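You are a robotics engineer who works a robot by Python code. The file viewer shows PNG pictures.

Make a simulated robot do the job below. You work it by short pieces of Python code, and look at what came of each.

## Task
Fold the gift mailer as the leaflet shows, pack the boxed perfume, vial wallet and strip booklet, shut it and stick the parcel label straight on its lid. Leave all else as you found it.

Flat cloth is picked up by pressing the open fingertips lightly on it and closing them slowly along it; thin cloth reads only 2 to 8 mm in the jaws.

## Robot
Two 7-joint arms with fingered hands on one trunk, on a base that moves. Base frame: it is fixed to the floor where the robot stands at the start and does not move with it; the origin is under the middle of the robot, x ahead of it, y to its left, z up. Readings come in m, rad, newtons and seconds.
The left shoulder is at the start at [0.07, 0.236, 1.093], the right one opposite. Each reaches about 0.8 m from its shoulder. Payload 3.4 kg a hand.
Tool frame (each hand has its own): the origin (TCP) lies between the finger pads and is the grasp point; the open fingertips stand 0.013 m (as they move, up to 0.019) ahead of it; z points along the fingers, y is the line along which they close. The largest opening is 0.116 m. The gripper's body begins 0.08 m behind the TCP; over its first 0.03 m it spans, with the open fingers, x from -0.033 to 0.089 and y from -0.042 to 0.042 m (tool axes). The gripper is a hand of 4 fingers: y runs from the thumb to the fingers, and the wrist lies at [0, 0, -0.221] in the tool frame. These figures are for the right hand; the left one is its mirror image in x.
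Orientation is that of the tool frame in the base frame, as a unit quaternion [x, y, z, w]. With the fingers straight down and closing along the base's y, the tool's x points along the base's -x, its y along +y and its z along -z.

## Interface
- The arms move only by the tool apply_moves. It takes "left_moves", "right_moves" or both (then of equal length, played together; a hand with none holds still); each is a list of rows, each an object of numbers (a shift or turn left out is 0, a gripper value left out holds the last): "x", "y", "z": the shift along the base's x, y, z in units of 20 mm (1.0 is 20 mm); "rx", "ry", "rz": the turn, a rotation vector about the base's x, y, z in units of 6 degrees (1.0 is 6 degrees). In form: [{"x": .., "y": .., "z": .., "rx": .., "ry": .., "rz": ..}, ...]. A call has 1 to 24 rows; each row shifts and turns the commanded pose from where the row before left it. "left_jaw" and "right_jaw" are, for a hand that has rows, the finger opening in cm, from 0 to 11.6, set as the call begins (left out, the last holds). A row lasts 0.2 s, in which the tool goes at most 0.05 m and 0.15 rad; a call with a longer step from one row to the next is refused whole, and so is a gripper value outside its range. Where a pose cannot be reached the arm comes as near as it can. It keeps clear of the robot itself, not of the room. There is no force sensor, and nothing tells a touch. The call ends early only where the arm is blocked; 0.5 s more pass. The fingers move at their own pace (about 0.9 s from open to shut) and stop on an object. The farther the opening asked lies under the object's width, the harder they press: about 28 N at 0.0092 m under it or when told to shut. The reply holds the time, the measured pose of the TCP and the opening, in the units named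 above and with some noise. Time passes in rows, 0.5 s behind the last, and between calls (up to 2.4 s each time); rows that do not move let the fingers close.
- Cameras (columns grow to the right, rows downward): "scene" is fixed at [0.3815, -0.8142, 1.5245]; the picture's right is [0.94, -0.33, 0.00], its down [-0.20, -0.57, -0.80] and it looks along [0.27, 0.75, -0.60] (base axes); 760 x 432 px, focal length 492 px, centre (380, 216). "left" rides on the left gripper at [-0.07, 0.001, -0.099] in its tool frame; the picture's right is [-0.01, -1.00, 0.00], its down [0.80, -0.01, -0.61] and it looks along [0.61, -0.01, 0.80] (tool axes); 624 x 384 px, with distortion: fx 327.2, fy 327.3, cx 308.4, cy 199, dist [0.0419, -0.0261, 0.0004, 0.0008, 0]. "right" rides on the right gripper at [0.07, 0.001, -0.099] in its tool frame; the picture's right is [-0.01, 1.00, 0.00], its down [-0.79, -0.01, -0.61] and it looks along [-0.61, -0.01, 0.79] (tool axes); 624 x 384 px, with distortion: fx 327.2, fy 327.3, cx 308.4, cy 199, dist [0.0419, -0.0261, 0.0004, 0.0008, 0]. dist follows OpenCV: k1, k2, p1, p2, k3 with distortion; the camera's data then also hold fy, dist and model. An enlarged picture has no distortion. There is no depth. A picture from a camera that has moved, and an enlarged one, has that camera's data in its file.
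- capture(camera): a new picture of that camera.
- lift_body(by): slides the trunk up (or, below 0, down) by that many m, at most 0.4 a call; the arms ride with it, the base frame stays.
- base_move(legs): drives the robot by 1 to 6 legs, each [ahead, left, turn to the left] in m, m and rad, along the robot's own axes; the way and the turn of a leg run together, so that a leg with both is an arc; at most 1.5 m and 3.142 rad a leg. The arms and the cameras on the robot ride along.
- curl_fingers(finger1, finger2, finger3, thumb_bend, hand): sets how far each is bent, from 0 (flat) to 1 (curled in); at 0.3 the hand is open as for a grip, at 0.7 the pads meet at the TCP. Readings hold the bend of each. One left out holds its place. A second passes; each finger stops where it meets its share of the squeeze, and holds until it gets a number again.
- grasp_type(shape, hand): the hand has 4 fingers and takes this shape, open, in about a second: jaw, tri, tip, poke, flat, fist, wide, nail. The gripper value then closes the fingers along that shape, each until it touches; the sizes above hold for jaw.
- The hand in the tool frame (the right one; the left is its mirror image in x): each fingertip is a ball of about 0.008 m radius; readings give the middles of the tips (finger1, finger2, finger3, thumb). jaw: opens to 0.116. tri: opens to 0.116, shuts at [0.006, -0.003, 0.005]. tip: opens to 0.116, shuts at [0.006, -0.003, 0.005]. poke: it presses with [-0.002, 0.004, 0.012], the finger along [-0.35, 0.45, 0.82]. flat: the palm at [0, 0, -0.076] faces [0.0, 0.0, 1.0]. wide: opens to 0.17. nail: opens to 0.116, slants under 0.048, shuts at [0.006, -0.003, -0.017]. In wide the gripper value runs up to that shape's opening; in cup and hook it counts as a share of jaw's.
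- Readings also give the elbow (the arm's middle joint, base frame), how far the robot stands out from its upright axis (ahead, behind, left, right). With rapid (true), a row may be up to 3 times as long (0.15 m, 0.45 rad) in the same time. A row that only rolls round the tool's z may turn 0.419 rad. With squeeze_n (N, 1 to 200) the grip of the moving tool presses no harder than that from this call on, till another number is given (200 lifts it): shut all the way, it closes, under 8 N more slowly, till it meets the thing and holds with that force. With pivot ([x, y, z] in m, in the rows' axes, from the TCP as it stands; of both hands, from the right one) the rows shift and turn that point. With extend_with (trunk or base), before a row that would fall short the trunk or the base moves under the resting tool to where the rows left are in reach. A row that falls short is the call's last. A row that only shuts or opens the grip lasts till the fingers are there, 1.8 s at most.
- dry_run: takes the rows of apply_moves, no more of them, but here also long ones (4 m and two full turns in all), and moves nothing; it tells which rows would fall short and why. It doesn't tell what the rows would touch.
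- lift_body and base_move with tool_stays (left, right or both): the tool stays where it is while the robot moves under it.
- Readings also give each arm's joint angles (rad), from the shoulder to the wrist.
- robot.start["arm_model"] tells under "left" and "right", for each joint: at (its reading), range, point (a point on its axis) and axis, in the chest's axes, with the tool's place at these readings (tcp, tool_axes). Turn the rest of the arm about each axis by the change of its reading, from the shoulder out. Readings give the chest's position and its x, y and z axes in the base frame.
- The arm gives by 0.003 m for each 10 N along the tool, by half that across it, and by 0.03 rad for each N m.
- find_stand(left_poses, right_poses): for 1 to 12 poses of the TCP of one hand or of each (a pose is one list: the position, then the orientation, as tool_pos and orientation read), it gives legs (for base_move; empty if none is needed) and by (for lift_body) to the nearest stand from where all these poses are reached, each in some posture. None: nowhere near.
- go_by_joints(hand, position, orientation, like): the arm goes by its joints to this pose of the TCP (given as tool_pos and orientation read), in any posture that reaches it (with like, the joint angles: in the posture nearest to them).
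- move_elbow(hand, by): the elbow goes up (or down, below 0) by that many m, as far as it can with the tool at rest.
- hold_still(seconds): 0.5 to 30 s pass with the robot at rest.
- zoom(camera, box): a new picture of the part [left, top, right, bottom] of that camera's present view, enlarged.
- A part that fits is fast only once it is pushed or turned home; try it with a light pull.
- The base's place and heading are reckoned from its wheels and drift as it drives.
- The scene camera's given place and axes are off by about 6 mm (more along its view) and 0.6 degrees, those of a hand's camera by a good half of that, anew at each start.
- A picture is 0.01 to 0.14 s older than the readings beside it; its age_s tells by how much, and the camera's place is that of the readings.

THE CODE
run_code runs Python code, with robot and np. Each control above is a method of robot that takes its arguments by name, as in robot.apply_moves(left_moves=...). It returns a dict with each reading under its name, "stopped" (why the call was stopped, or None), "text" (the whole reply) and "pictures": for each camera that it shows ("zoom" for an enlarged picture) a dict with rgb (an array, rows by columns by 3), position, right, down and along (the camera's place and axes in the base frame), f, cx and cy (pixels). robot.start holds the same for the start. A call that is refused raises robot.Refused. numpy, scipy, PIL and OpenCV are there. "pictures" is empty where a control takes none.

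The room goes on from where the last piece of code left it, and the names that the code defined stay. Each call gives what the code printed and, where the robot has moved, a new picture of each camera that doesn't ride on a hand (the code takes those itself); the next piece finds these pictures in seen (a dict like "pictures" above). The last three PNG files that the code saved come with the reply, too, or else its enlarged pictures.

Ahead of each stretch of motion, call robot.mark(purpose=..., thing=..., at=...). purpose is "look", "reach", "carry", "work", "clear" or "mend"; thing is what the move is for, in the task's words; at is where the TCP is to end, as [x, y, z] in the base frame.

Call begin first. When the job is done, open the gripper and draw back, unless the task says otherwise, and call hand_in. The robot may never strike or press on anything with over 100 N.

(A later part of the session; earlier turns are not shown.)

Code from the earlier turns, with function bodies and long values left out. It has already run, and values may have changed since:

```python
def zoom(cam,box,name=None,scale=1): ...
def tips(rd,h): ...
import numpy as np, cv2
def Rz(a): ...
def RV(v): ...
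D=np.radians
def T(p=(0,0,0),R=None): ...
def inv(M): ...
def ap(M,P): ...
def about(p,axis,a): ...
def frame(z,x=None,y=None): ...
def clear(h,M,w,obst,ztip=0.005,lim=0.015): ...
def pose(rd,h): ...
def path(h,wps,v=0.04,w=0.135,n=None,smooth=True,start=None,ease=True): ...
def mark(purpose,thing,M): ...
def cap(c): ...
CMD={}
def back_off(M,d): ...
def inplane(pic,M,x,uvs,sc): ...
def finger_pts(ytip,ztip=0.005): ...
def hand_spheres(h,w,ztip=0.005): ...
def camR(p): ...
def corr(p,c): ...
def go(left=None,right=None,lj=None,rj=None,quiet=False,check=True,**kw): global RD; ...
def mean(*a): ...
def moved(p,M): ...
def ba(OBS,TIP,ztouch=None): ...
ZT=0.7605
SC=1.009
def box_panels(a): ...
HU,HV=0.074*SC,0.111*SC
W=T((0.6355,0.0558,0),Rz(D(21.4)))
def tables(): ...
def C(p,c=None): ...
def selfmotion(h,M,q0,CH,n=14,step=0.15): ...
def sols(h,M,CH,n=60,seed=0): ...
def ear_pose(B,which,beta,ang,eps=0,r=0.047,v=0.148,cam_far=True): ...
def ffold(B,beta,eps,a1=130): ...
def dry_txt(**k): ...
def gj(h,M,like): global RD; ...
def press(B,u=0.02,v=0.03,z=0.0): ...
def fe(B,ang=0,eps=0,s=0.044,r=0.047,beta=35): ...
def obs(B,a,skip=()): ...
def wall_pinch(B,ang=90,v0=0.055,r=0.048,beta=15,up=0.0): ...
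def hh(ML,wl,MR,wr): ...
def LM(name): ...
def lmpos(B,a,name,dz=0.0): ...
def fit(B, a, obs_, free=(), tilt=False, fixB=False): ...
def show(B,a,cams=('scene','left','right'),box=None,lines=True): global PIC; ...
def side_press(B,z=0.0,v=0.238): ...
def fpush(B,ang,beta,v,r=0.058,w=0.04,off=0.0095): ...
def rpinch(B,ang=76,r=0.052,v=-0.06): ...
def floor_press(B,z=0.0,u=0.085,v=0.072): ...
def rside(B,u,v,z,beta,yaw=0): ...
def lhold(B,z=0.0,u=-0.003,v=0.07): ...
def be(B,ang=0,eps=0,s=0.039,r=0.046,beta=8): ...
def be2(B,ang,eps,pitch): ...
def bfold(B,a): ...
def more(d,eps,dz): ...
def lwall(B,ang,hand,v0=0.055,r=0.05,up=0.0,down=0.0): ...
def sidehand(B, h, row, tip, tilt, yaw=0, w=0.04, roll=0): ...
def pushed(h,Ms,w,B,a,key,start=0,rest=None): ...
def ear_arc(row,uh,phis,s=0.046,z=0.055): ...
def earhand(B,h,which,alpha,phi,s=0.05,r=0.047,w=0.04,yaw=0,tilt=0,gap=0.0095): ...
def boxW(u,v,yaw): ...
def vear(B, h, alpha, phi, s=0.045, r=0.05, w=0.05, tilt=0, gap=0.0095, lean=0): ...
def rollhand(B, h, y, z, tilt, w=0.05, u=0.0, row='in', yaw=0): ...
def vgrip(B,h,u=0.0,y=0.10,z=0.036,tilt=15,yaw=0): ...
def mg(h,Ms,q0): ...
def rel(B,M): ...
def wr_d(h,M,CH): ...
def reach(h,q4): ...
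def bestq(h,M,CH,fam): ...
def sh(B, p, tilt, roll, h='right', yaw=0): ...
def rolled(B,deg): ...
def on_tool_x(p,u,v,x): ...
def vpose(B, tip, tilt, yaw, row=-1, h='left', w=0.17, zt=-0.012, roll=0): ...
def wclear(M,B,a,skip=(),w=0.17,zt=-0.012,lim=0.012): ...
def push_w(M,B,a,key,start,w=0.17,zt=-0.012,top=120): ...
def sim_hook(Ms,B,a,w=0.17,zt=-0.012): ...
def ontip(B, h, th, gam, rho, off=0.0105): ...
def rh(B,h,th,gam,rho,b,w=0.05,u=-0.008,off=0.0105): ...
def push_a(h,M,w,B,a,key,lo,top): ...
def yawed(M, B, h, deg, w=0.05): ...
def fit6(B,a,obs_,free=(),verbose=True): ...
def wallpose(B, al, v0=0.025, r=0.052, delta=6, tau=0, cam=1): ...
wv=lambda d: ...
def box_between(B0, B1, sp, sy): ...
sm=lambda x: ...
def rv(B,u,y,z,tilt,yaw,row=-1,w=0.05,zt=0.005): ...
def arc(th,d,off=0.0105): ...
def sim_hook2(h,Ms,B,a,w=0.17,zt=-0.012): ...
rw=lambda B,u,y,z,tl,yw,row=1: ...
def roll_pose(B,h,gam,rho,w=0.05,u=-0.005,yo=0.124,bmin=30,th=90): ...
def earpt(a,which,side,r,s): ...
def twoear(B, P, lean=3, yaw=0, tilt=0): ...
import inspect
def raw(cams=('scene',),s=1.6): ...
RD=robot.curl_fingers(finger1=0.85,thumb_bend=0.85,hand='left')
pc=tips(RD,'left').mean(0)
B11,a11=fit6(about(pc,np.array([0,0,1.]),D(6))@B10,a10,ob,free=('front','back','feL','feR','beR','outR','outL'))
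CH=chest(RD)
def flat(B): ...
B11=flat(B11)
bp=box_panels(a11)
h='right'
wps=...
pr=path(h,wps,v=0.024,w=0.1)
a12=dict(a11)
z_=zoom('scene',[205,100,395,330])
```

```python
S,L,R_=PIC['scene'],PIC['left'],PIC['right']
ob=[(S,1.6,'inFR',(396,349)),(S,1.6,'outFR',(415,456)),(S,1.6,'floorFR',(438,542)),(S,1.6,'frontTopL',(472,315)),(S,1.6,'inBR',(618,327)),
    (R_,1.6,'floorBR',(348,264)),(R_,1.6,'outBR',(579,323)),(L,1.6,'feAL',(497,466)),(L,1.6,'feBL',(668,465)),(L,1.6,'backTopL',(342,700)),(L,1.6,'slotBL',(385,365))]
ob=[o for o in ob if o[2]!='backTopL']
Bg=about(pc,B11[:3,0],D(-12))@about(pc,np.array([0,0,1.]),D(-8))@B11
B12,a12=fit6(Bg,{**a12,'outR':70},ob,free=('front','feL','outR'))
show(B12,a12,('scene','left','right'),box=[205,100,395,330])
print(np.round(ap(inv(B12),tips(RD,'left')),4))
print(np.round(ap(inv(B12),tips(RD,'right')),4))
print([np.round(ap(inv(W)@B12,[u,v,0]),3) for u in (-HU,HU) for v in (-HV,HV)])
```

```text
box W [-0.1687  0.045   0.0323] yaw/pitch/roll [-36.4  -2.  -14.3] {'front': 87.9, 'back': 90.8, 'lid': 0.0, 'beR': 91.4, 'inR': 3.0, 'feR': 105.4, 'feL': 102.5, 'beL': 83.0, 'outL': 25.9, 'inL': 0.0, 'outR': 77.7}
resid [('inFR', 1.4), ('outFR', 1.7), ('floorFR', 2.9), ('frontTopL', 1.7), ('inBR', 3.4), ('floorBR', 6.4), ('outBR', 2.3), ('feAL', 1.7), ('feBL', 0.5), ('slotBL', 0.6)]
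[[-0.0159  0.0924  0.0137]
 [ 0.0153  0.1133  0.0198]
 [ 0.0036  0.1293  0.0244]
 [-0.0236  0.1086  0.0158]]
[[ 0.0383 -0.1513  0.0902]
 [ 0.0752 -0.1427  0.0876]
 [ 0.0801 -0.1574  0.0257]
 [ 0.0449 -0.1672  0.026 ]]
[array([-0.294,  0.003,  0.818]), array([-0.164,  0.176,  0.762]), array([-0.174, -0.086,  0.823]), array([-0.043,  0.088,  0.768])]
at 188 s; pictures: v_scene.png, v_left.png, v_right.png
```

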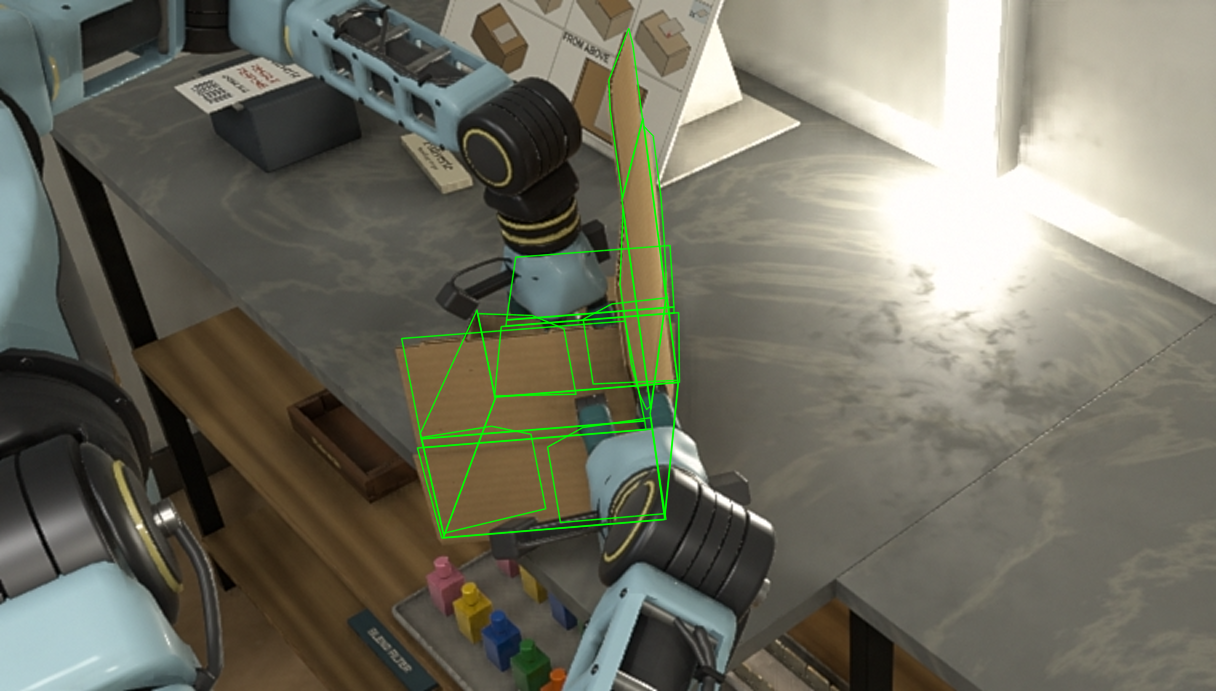

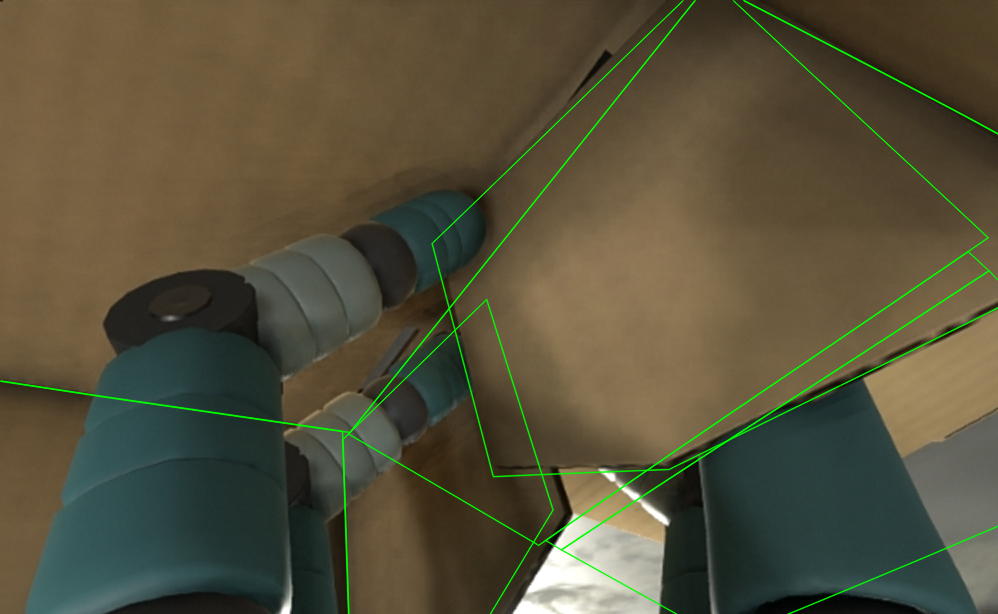

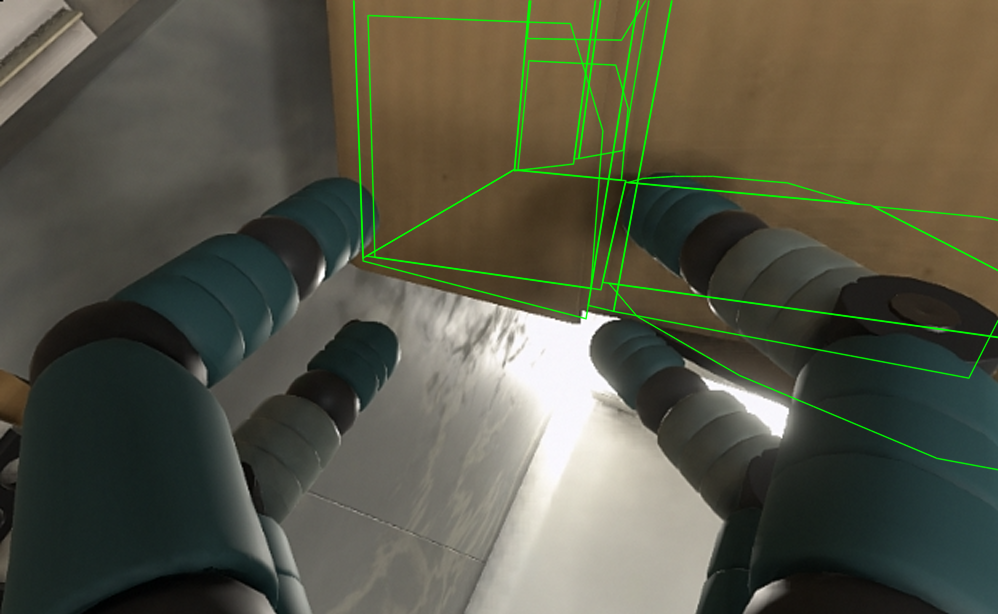

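```python
back=[pr[8],pr[7],pr[6],pr[5],pr[4],pr[3]]
pb=path('right',back,n=8)
mark('mend','gift mailer: let its right end settle on the table',pb[-1])
go(right=pb)
show(B11,a11,('scene','left','right'),box=[225,160,385,320]); raw(('scene','left','right'))
print(RD['left_bend'],RD['left_fingertips'],pose(RD,'left')[:3,3]-CMD['left'][:3,3])
```

```text
right pos [ 0.4867 -0.2118  0.8401] err mm [ 0.7  0.  -1. ] deg [0.1 0.2 0.2] w 0.0498 q [-0.52  1.17  0.2   2.17  2.06 -0.93 -1.26]
t 190.3 stopped None chest z 1.0945
[0.69, 0.68, 0.71, 0.75] [[-0.0188, 0.0113, 0.0008], [0.0186, 0.0118, 0.0013], [0.0197, -0.0085, 0.0001], [-0.0167, -0.0045, 0.0025]] [ 0.0006512  -0.00210474  0.00015793]
at 190 s; pictures: scene, raw_scene.png, raw_left.png, raw_right.png
```

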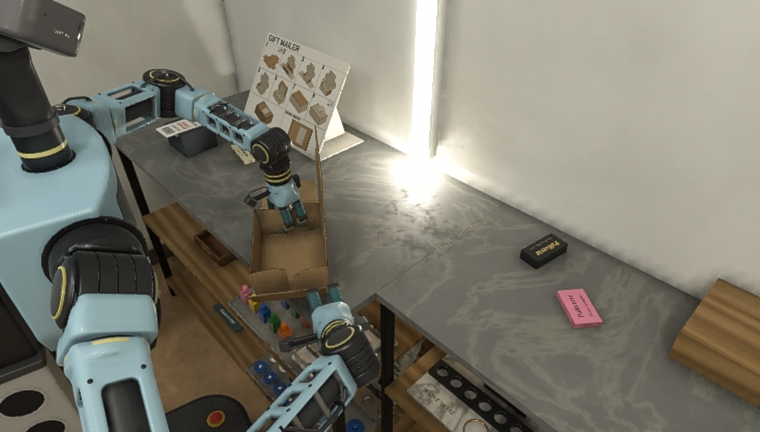

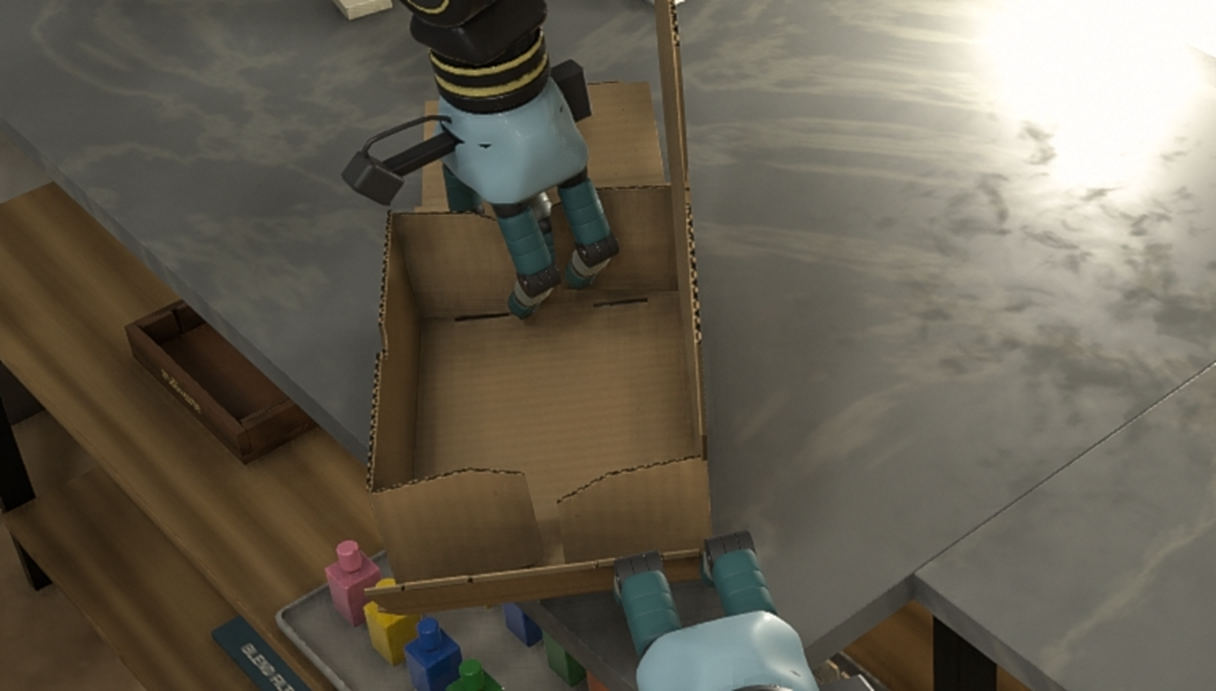

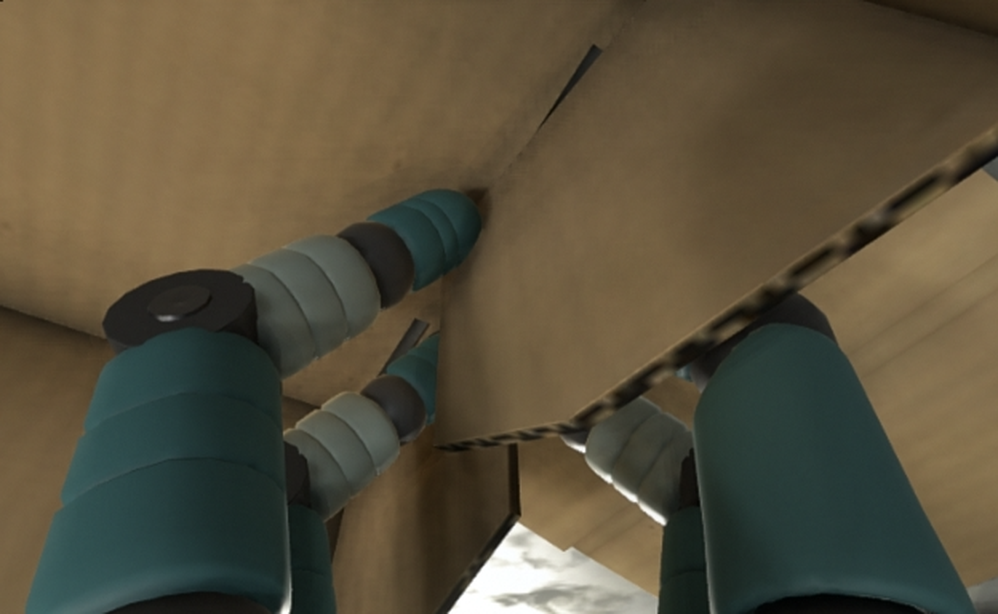

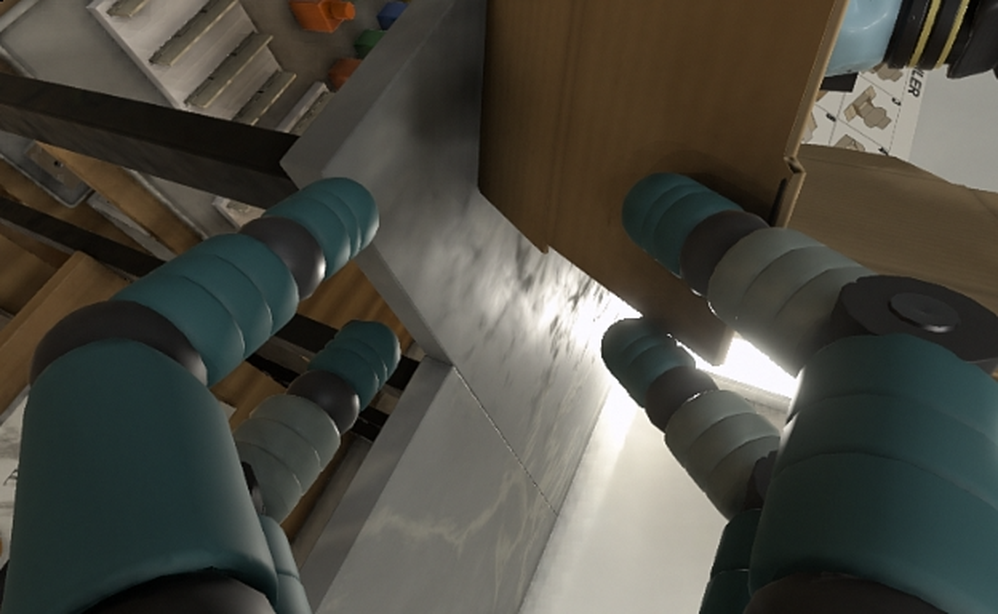

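```python
S,L,R_=PIC['scene'],PIC['left'],PIC['right']
ob=[(S,1.6,'frontTopL',(389,211)),(S,1.6,'frontTopR',(369,489)),(S,1.6,'backTopL',(671,185)),(S,1.6,'backTopR',(703,457)),(S,1.6,'slotBL',(620,302)),
    (S,1.6,'feAR',(524,474)),(S,1.6,'beAR',(559,502)),(S,1.6,'inFR',(366,592)),(S,1.6,'inFL',(425,102)),(S,1.6,'inBL',(649,83)),(S,1.6,'floorBL',(678,292)),
    (R_,1.6,'floorBR',(480,190)),(R_,1.6,'outBR',(545,252)),(R_,1.6,'inBR',(721,363)),(L,1.6,'feAL',(436,449)),(L,1.6,'feBL',(575,424))]
B13,a13=fit6(about(pc,np.array([0,0,1.]),D(-10))@B11,{**a11,'beL':80},ob,free=('front','back','feL','feR','beR','outR','outL'))
show(B13,a13,('scene','left','right'),box=[225,130,385,320])
print(np.round(ap(inv(B13),tips(RD,'left')),4))
print(np.round(ap(inv(B13),tips(RD,'right')),4))
print([np.round(ap(inv(W)@B13,[u,v,0]),3) for u in (-HU,HU) for v in (-HV,HV)])
print(np.round(ap(inv(W),tips(RD,'left')),4))
```

```text
box W [-0.1647  0.0374  0.0017] yaw/pitch/roll [-31.4   0.6  -0.2] {'front': 86.5, 'back': 90.4, 'lid': 0.0, 'beR': 89.4, 'inR': 3.6, 'feR': 104.3, 'feL': 96.8, 'beL': 80.0, 'outL': 16.5, 'inL': 0.0, 'outR': 47.7}
resid [('frontTopL', 0.5), ('frontTopR', 2.2), ('backTopL', 1.1), ('backTopR', 0.8), ('slotBL', 1.3), ('feAR', 0.3), ('beAR', 1.4), ('inFR', 1.1), ('inFL', 0.9), ('inBL', 0.1), ('floorBL', 2.4), ('floorBR', 3.5), ('outBR', 1.1), ('inBR', 1.2), ('feAL', 0.6), ('feBL', 1.4)]
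[[-0.0147  0.0974  0.0176]
 [ 0.018   0.1154  0.02  ]
 [ 0.0088  0.1335  0.0213]
 [-0.0206  0.1122  0.0161]]
[[ 0.0372 -0.2197  0.1049]
 [ 0.0736 -0.2121  0.1032]
 [ 0.0799 -0.2449  0.0458]
 [ 0.0439 -0.2515  0.0468]]
[array([-0.287, -0.019,  0.763]), array([-0.17 ,  0.172,  0.763]), array([-0.159, -0.097,  0.762]), array([-0.043,  0.094,  0.761])]
[[-0.1264  0.1281  0.7797]
 [-0.0891  0.1265  0.7817]
 [-0.0874  0.1467  0.7831]
 [-0.1237  0.1439  0.7782]]
at 190 s; pictures: v_scene.png, v_left.png, v_right.png
```

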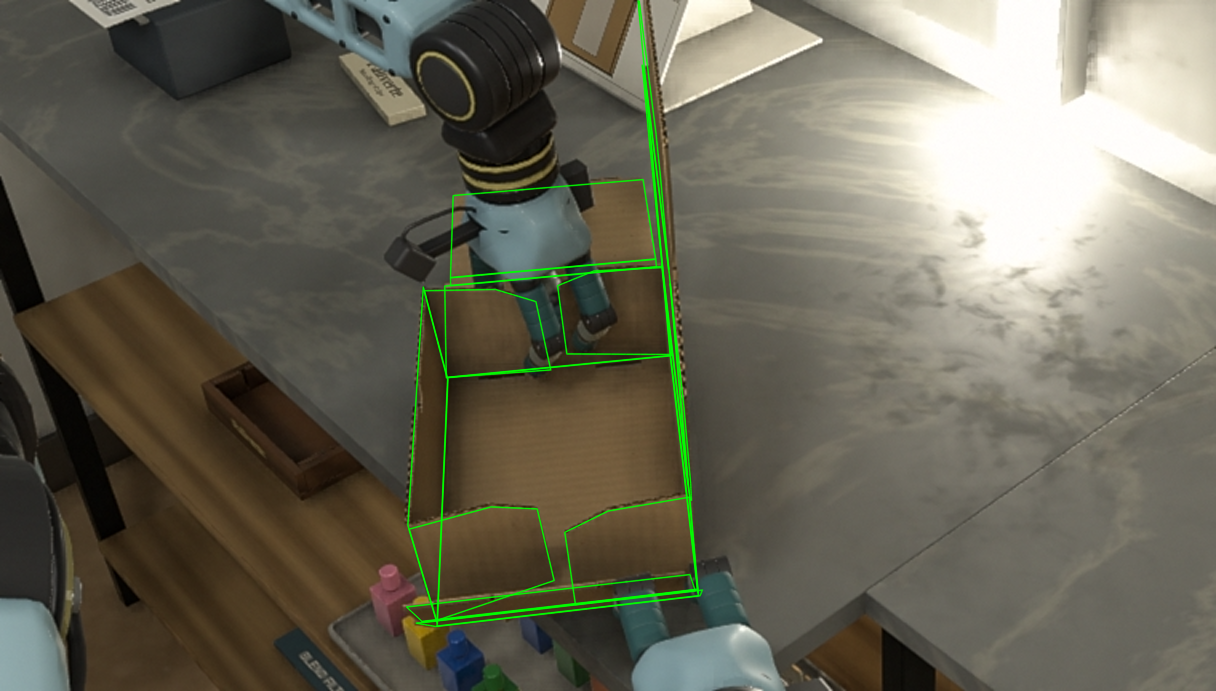

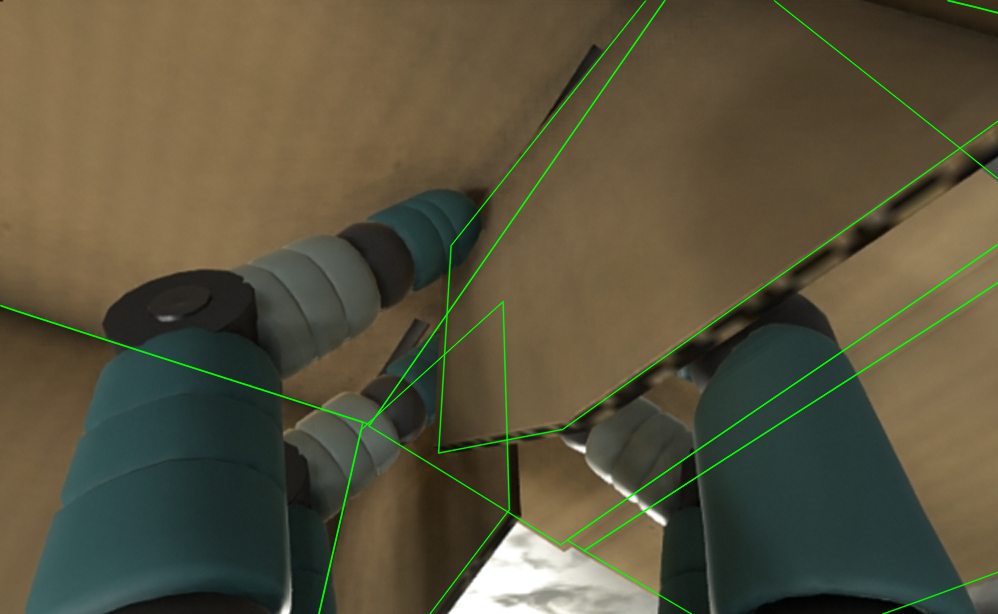

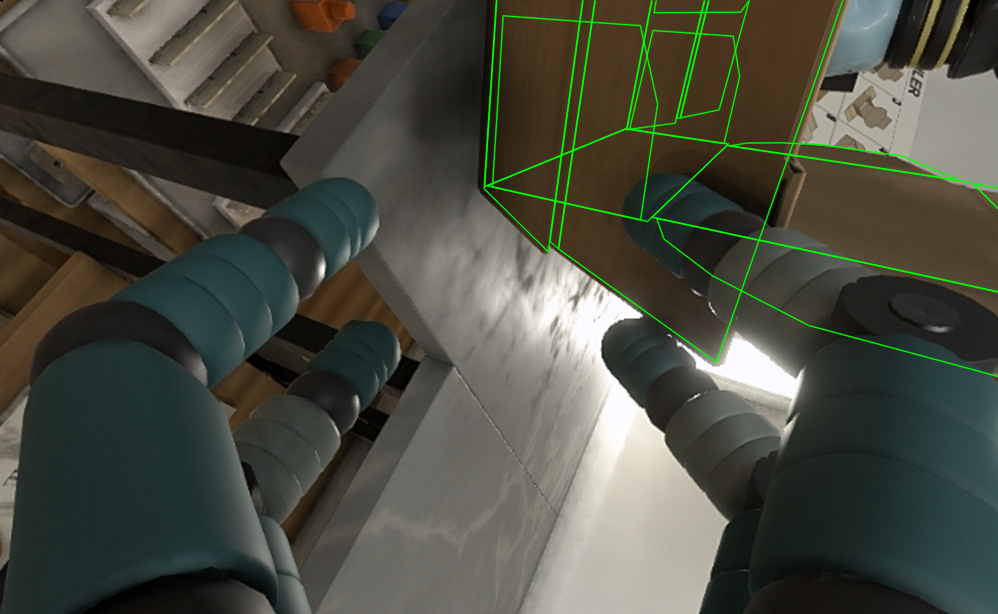

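```python
B13=flat(B13)
def flappinch(B,a,h,rho,u=0.0,spin=0,dn=0.0,dtilt=0):
    k='L' if h=='left' else 'R'; sd=1 if h=='left' else -1
    M=box_panels(a)['in'+k][0]; P=ap(M,[u,sd*(0.198*SC+rho),dn]); n=M[:3,2]
    R=frame(M[:3,:3]@np.array([0,-sd,0.]),x=(sd,0,0))
    R=RV(n*D(-sd*spin))@RV(np.array([sd*D(dtilt),0,0]))@R
    return B@T(P,R)
h='right'
G=flappinch(B13,a13,h,0.050,u=0.015,spin=18,dtilt=-6)
print(np.round(inv(B13)@G,3))
W1=flappinch(B13,a13,h,0.103,u=0.045,spin=14,dn=-0.035,dtilt=-14)
W2=flappinch(B13,a13,h,0.100,u=0.030,spin=18,dn=-0.006,dtilt=-8)
pr2=path(h,[W1,W2,G],v=0.025,w=0.12); print(len(pr2))
for M in pr2:
    print(np.round(ap(inv(B13),M[:3,3]),3),clear(h,M,0.05,{**obs(B13,a13),**tables()}),round(wr_d(h,M,CH),3))
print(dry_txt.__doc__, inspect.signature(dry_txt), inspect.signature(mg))
```

```text
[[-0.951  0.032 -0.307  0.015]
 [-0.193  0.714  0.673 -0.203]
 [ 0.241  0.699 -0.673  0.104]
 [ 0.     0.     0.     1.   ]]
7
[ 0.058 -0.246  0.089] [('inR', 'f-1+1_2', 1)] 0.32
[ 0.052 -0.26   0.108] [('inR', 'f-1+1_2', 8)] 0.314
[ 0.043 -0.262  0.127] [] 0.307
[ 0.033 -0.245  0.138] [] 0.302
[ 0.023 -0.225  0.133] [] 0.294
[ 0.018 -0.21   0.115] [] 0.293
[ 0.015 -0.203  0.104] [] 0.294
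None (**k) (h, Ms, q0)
at 190 s; pictures: none, as the robot has not moved
```

```python
mark('mend','gift mailer: pinch the right side flap to swing the box back',G)
go(right=pr2)
show(B13,a13,('scene','right'),box=[225,160,385,320])
```

```text
right pos [ 0.4491 -0.1707  0.8648] err mm [1.1 1.3 0.6] deg [-0.  0. -0.] w 0.0498 q [-0.79  1.8   0.44  2.28  2.33 -0.71 -0.95]
t 192.3 stopped None chest z 1.0953
at 192 s; pictures: scene, v_scene.png, v_right.png
```

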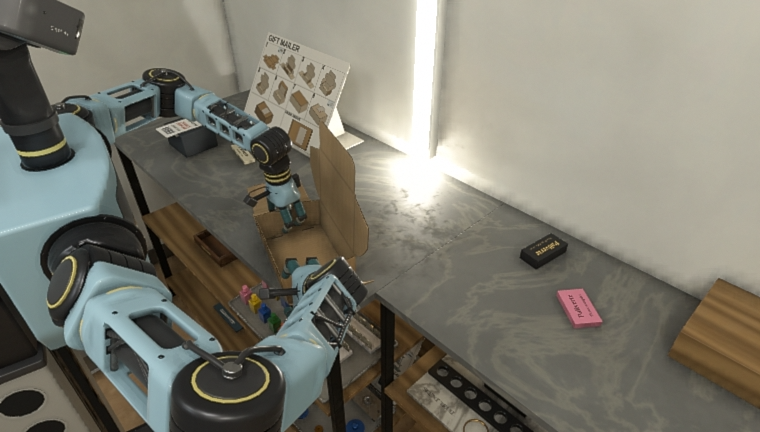

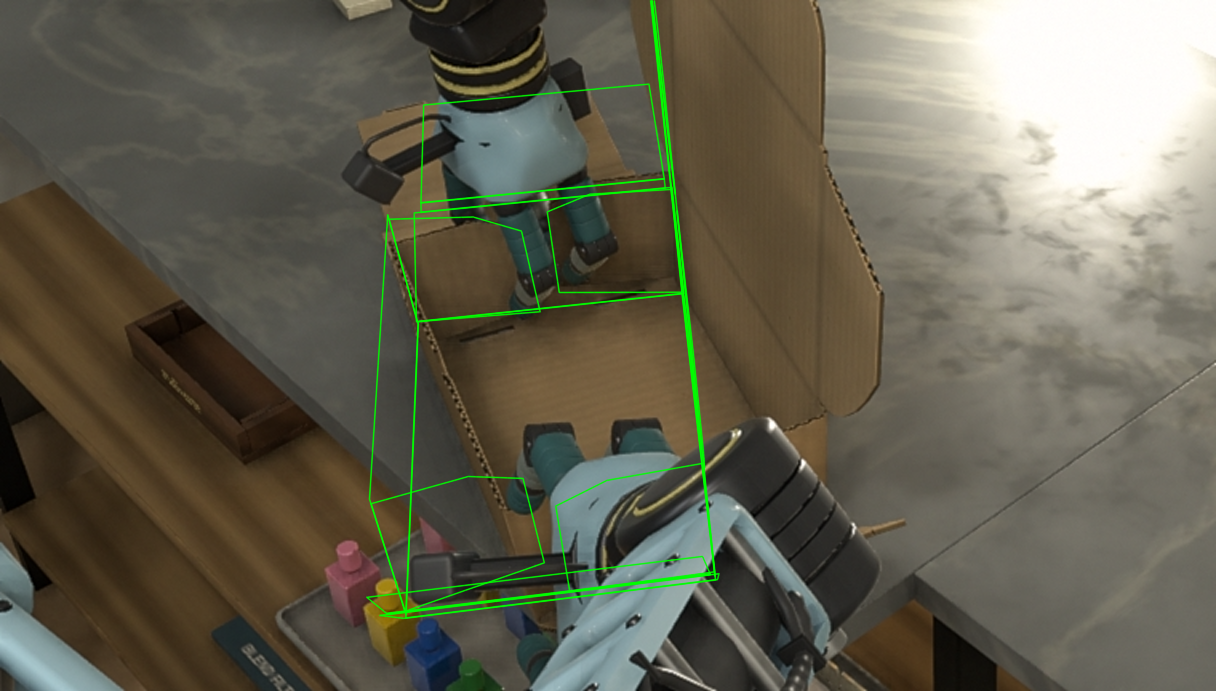

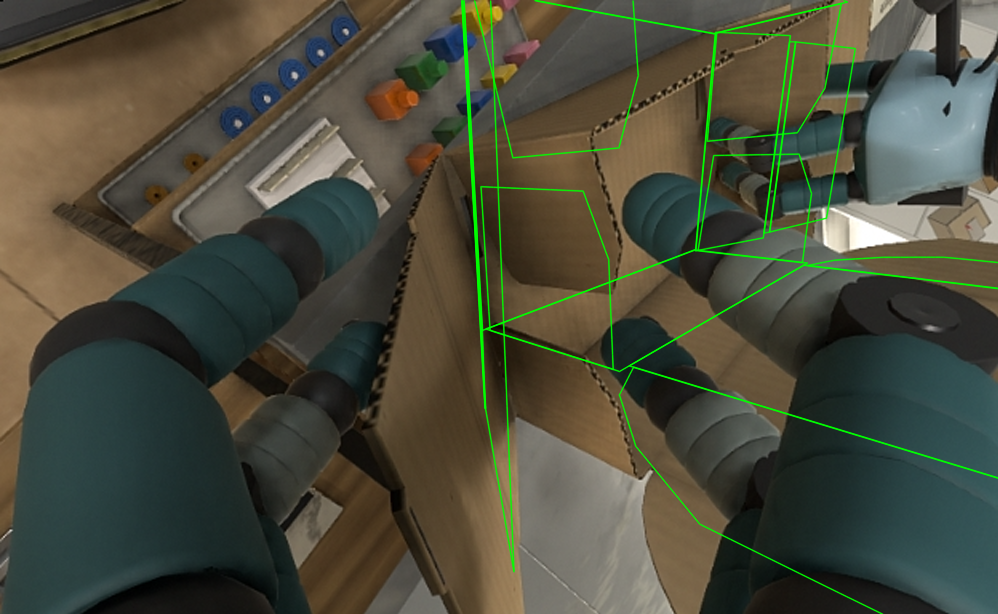

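```python
PIC['left']=cap('left'); raw(('scene','left','right'))
```

```text
at 192 s; pictures: raw_scene.png, raw_left.png, raw_right.png
```

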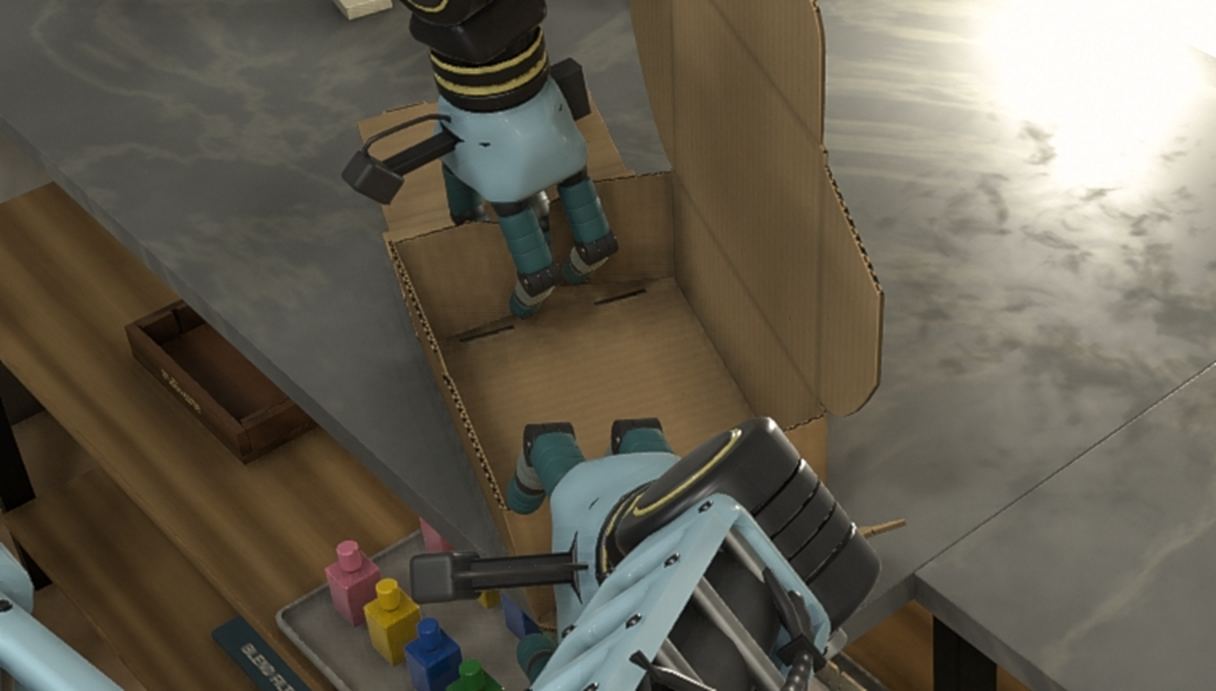

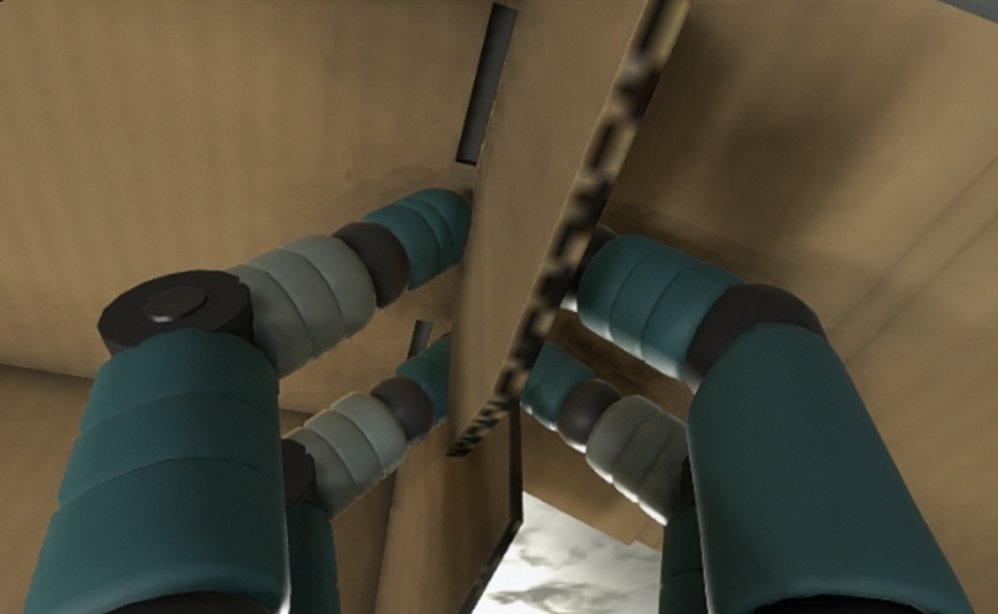

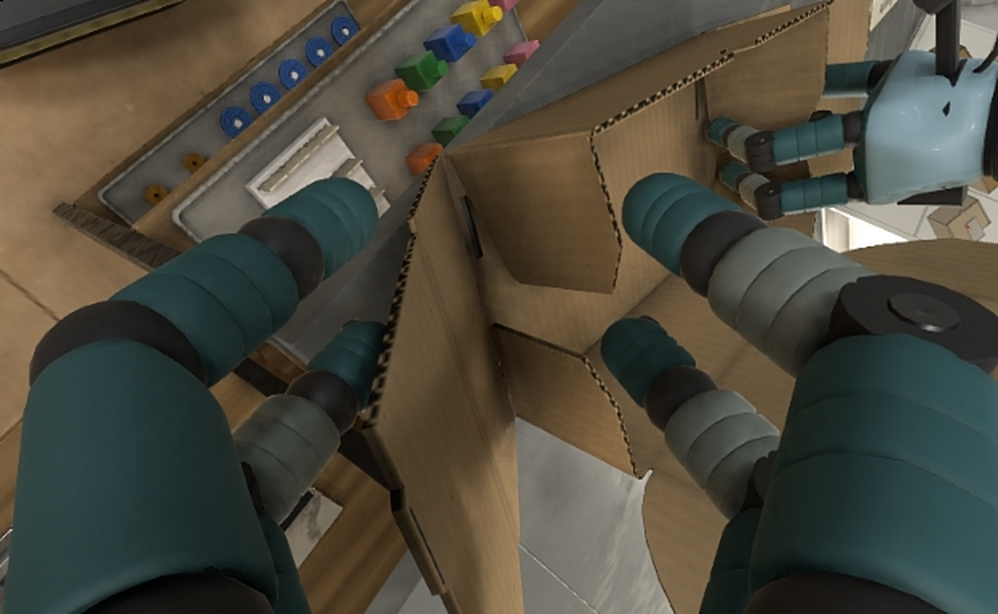

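```python
S,L,R_=PIC['scene'],PIC['left'],PIC['right']
ob=[(S,1.6,'frontTopL',(388,241)),(S,1.6,'frontTopR',(505,508)),(S,1.6,'backTopL',(673,170)),(S,1.6,'backTopR',(826,415)),(S,1.6,'slotBL',(620,297)),(S,1.6,'slotFL',(486,333)),
    (S,1.6,'inFL',(358,123)),(S,1.6,'inBR',(905,522)),(S,1.6,'floorBL',(675,277)),
    (R_,1.6,'floorFR',(445,153)),(R_,1.6,'frontTopR',(592,134)),(R_,1.6,'feAR',(613,291)),(R_,1.6,'beAR',(585,357)),(R_,1.6,'beLowR',(495,324)),(R_,1.6,'backTopR',(640,477)),(R_,1.6,'inFR',(369,428)),(R_,1.6,'outFR',(411,225)),(R_,1.6,'frontTopL',(831,2)),
    (L,1.6,'feAL',(453,456))]
B14,a14=fit6(about(pc,np.array([0,0,1.]),D(18))@B13,{**a13,'beL':85},ob,free=('front','back','feL','feR','beR','outR','outL'))
show(B14,a14,('scene','left','right'),box=[225,130,385,320])
print(np.round(ap(inv(B14),tips(RD,'left')),4))
print(np.round(ap(inv(B14),tips(RD,'right')),4))
print([np.round(ap(inv(W)@B14,[u,v,0]),3) for u in (-HU,HU) for v in (-HV,HV)])
print(RD['left_bend'],RD['left_fingertips'])
```

```text
box W [-0.1393  0.019   0.0016] yaw/pitch/roll [-16.    0.2   0.3] {'front': 85.1, 'back': 87.6, 'lid': 0.0, 'beR': 84.0, 'inR': 3.6, 'feR': 102.6, 'feL': 85.9, 'beL': 85.0, 'outL': 20.0, 'inL': 0.0, 'outR': 42.8}
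resid [('frontTopL', 1.3), ('frontTopR', 1.7), ('backTopL', 1.7), ('backTopR', 2.0), ('slotBL', 1.2), ('slotFL', 1.4), ('inFL', 1.0), ('inBR', 2.5), ('floorBL', 1.7), ('floorFR', 0.8), ('frontTopR', 0.6), ('feAR', 0.2), ('beAR', 0.9), ('beLowR', 1.7), ('backTopR', 1.2), ('inFR', 1.1), ('outFR', 2.1), ('frontTopL', 3.8), ('feAL', 2.9)]
[[-0.0164  0.1097  0.016 ]
 [ 0.0189  0.1216  0.0203]
 [ 0.0151  0.1389  0.0208]
 [-0.0206  0.1229  0.0172]]
[[-0.0794 -0.1609  0.1289]
 [-0.044  -0.1623  0.1179]
 [-0.058  -0.2081  0.0719]
 [-0.093  -0.2059  0.0819]]
[array([-0.242, -0.068,  0.762]), array([-0.18 ,  0.147,  0.763]), array([-0.098, -0.109,  0.761]), array([-0.037,  0.106,  0.763])]
[0.68, 0.7, 0.71, 0.76] [[-0.0184, 0.0119, 0.0023], [0.019, 0.0092, 0.0006], [0.0197, -0.0085, 0.0001], [-0.019, -0.002, 0.001]]
at 192 s; pictures: v_scene.png, v_left.png, v_right.png
```

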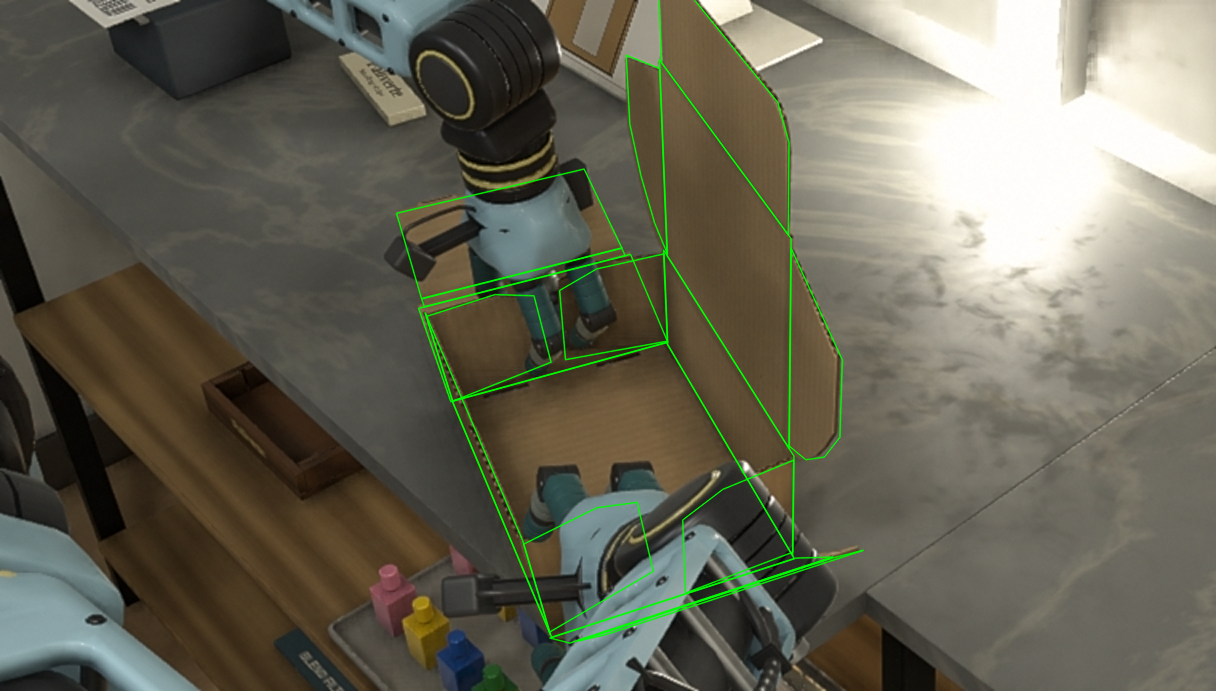

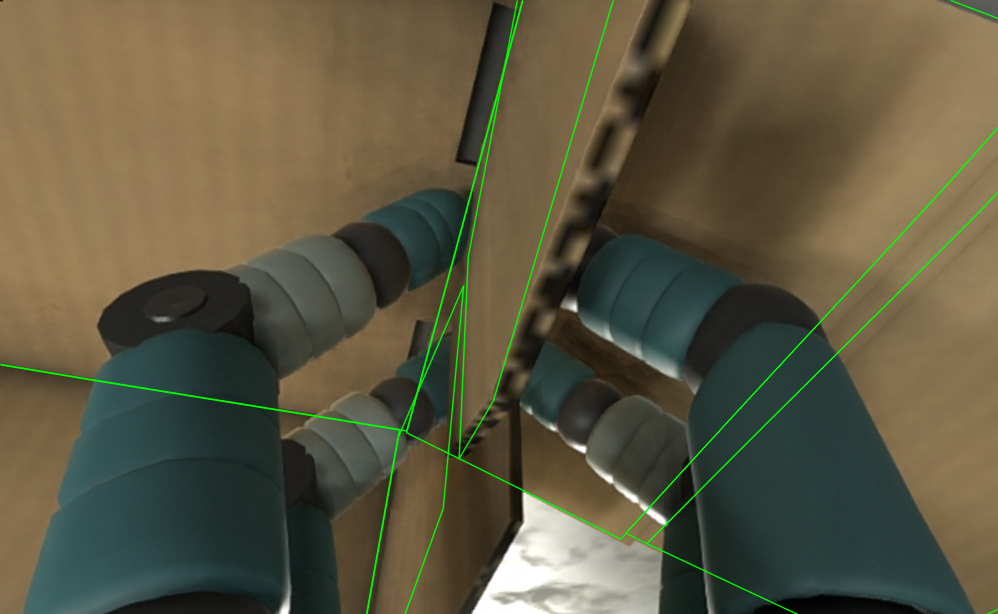

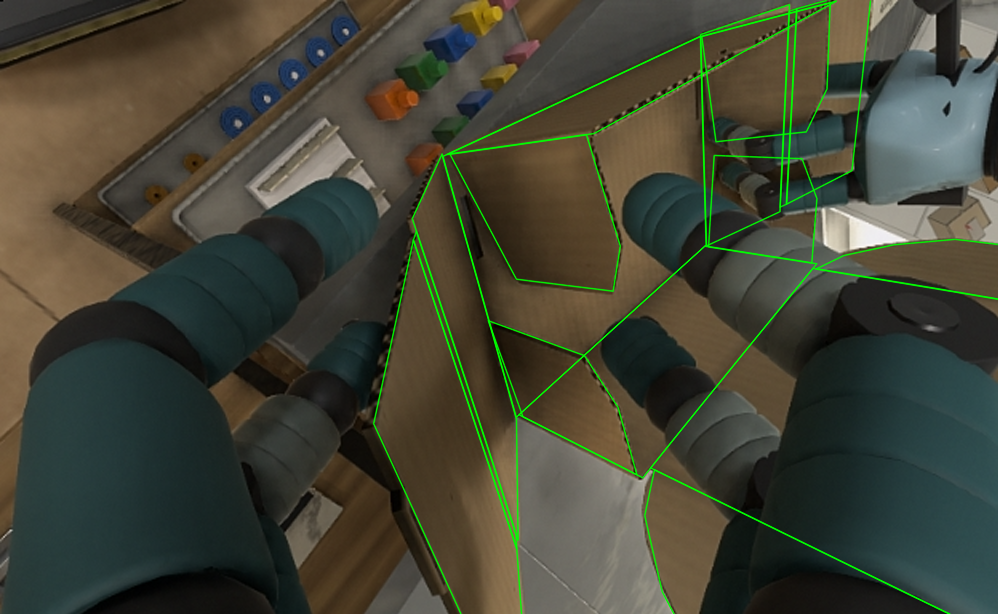

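```python
mark('work','gift mailer: hold its floor down with a fingertip',CMD['left'])
RD=robot.curl_fingers(finger1=0.34,thumb_bend=0.56,hand='left')
print(RD['left_bend'],RD['left_fingertips'],RD['stopped'])
B14=flat(B14); a14['beL']=73
show(B14,{**a14,'front':77},('scene','left','right'),box=[225,160,385,320])
print(np.round(ap(inv(B14),tips(RD,'left')),4))
```

```text
[0.35, 0.7, 0.71, 0.45] [[-0.019, 0.0579, 0.0036], [0.019, 0.0092, 0.0006], [0.0197, -0.0085, 0.0001], [-0.0181, -0.0519, 0.0027]] None
[[-0.0053  0.065   0.0165]
 [ 0.0189  0.1217  0.0222]
 [ 0.015   0.139   0.0229]
 [-0.0323  0.1714  0.0179]]
at 194 s; pictures: scene, v_scene.png, v_left.png, v_right.png
```

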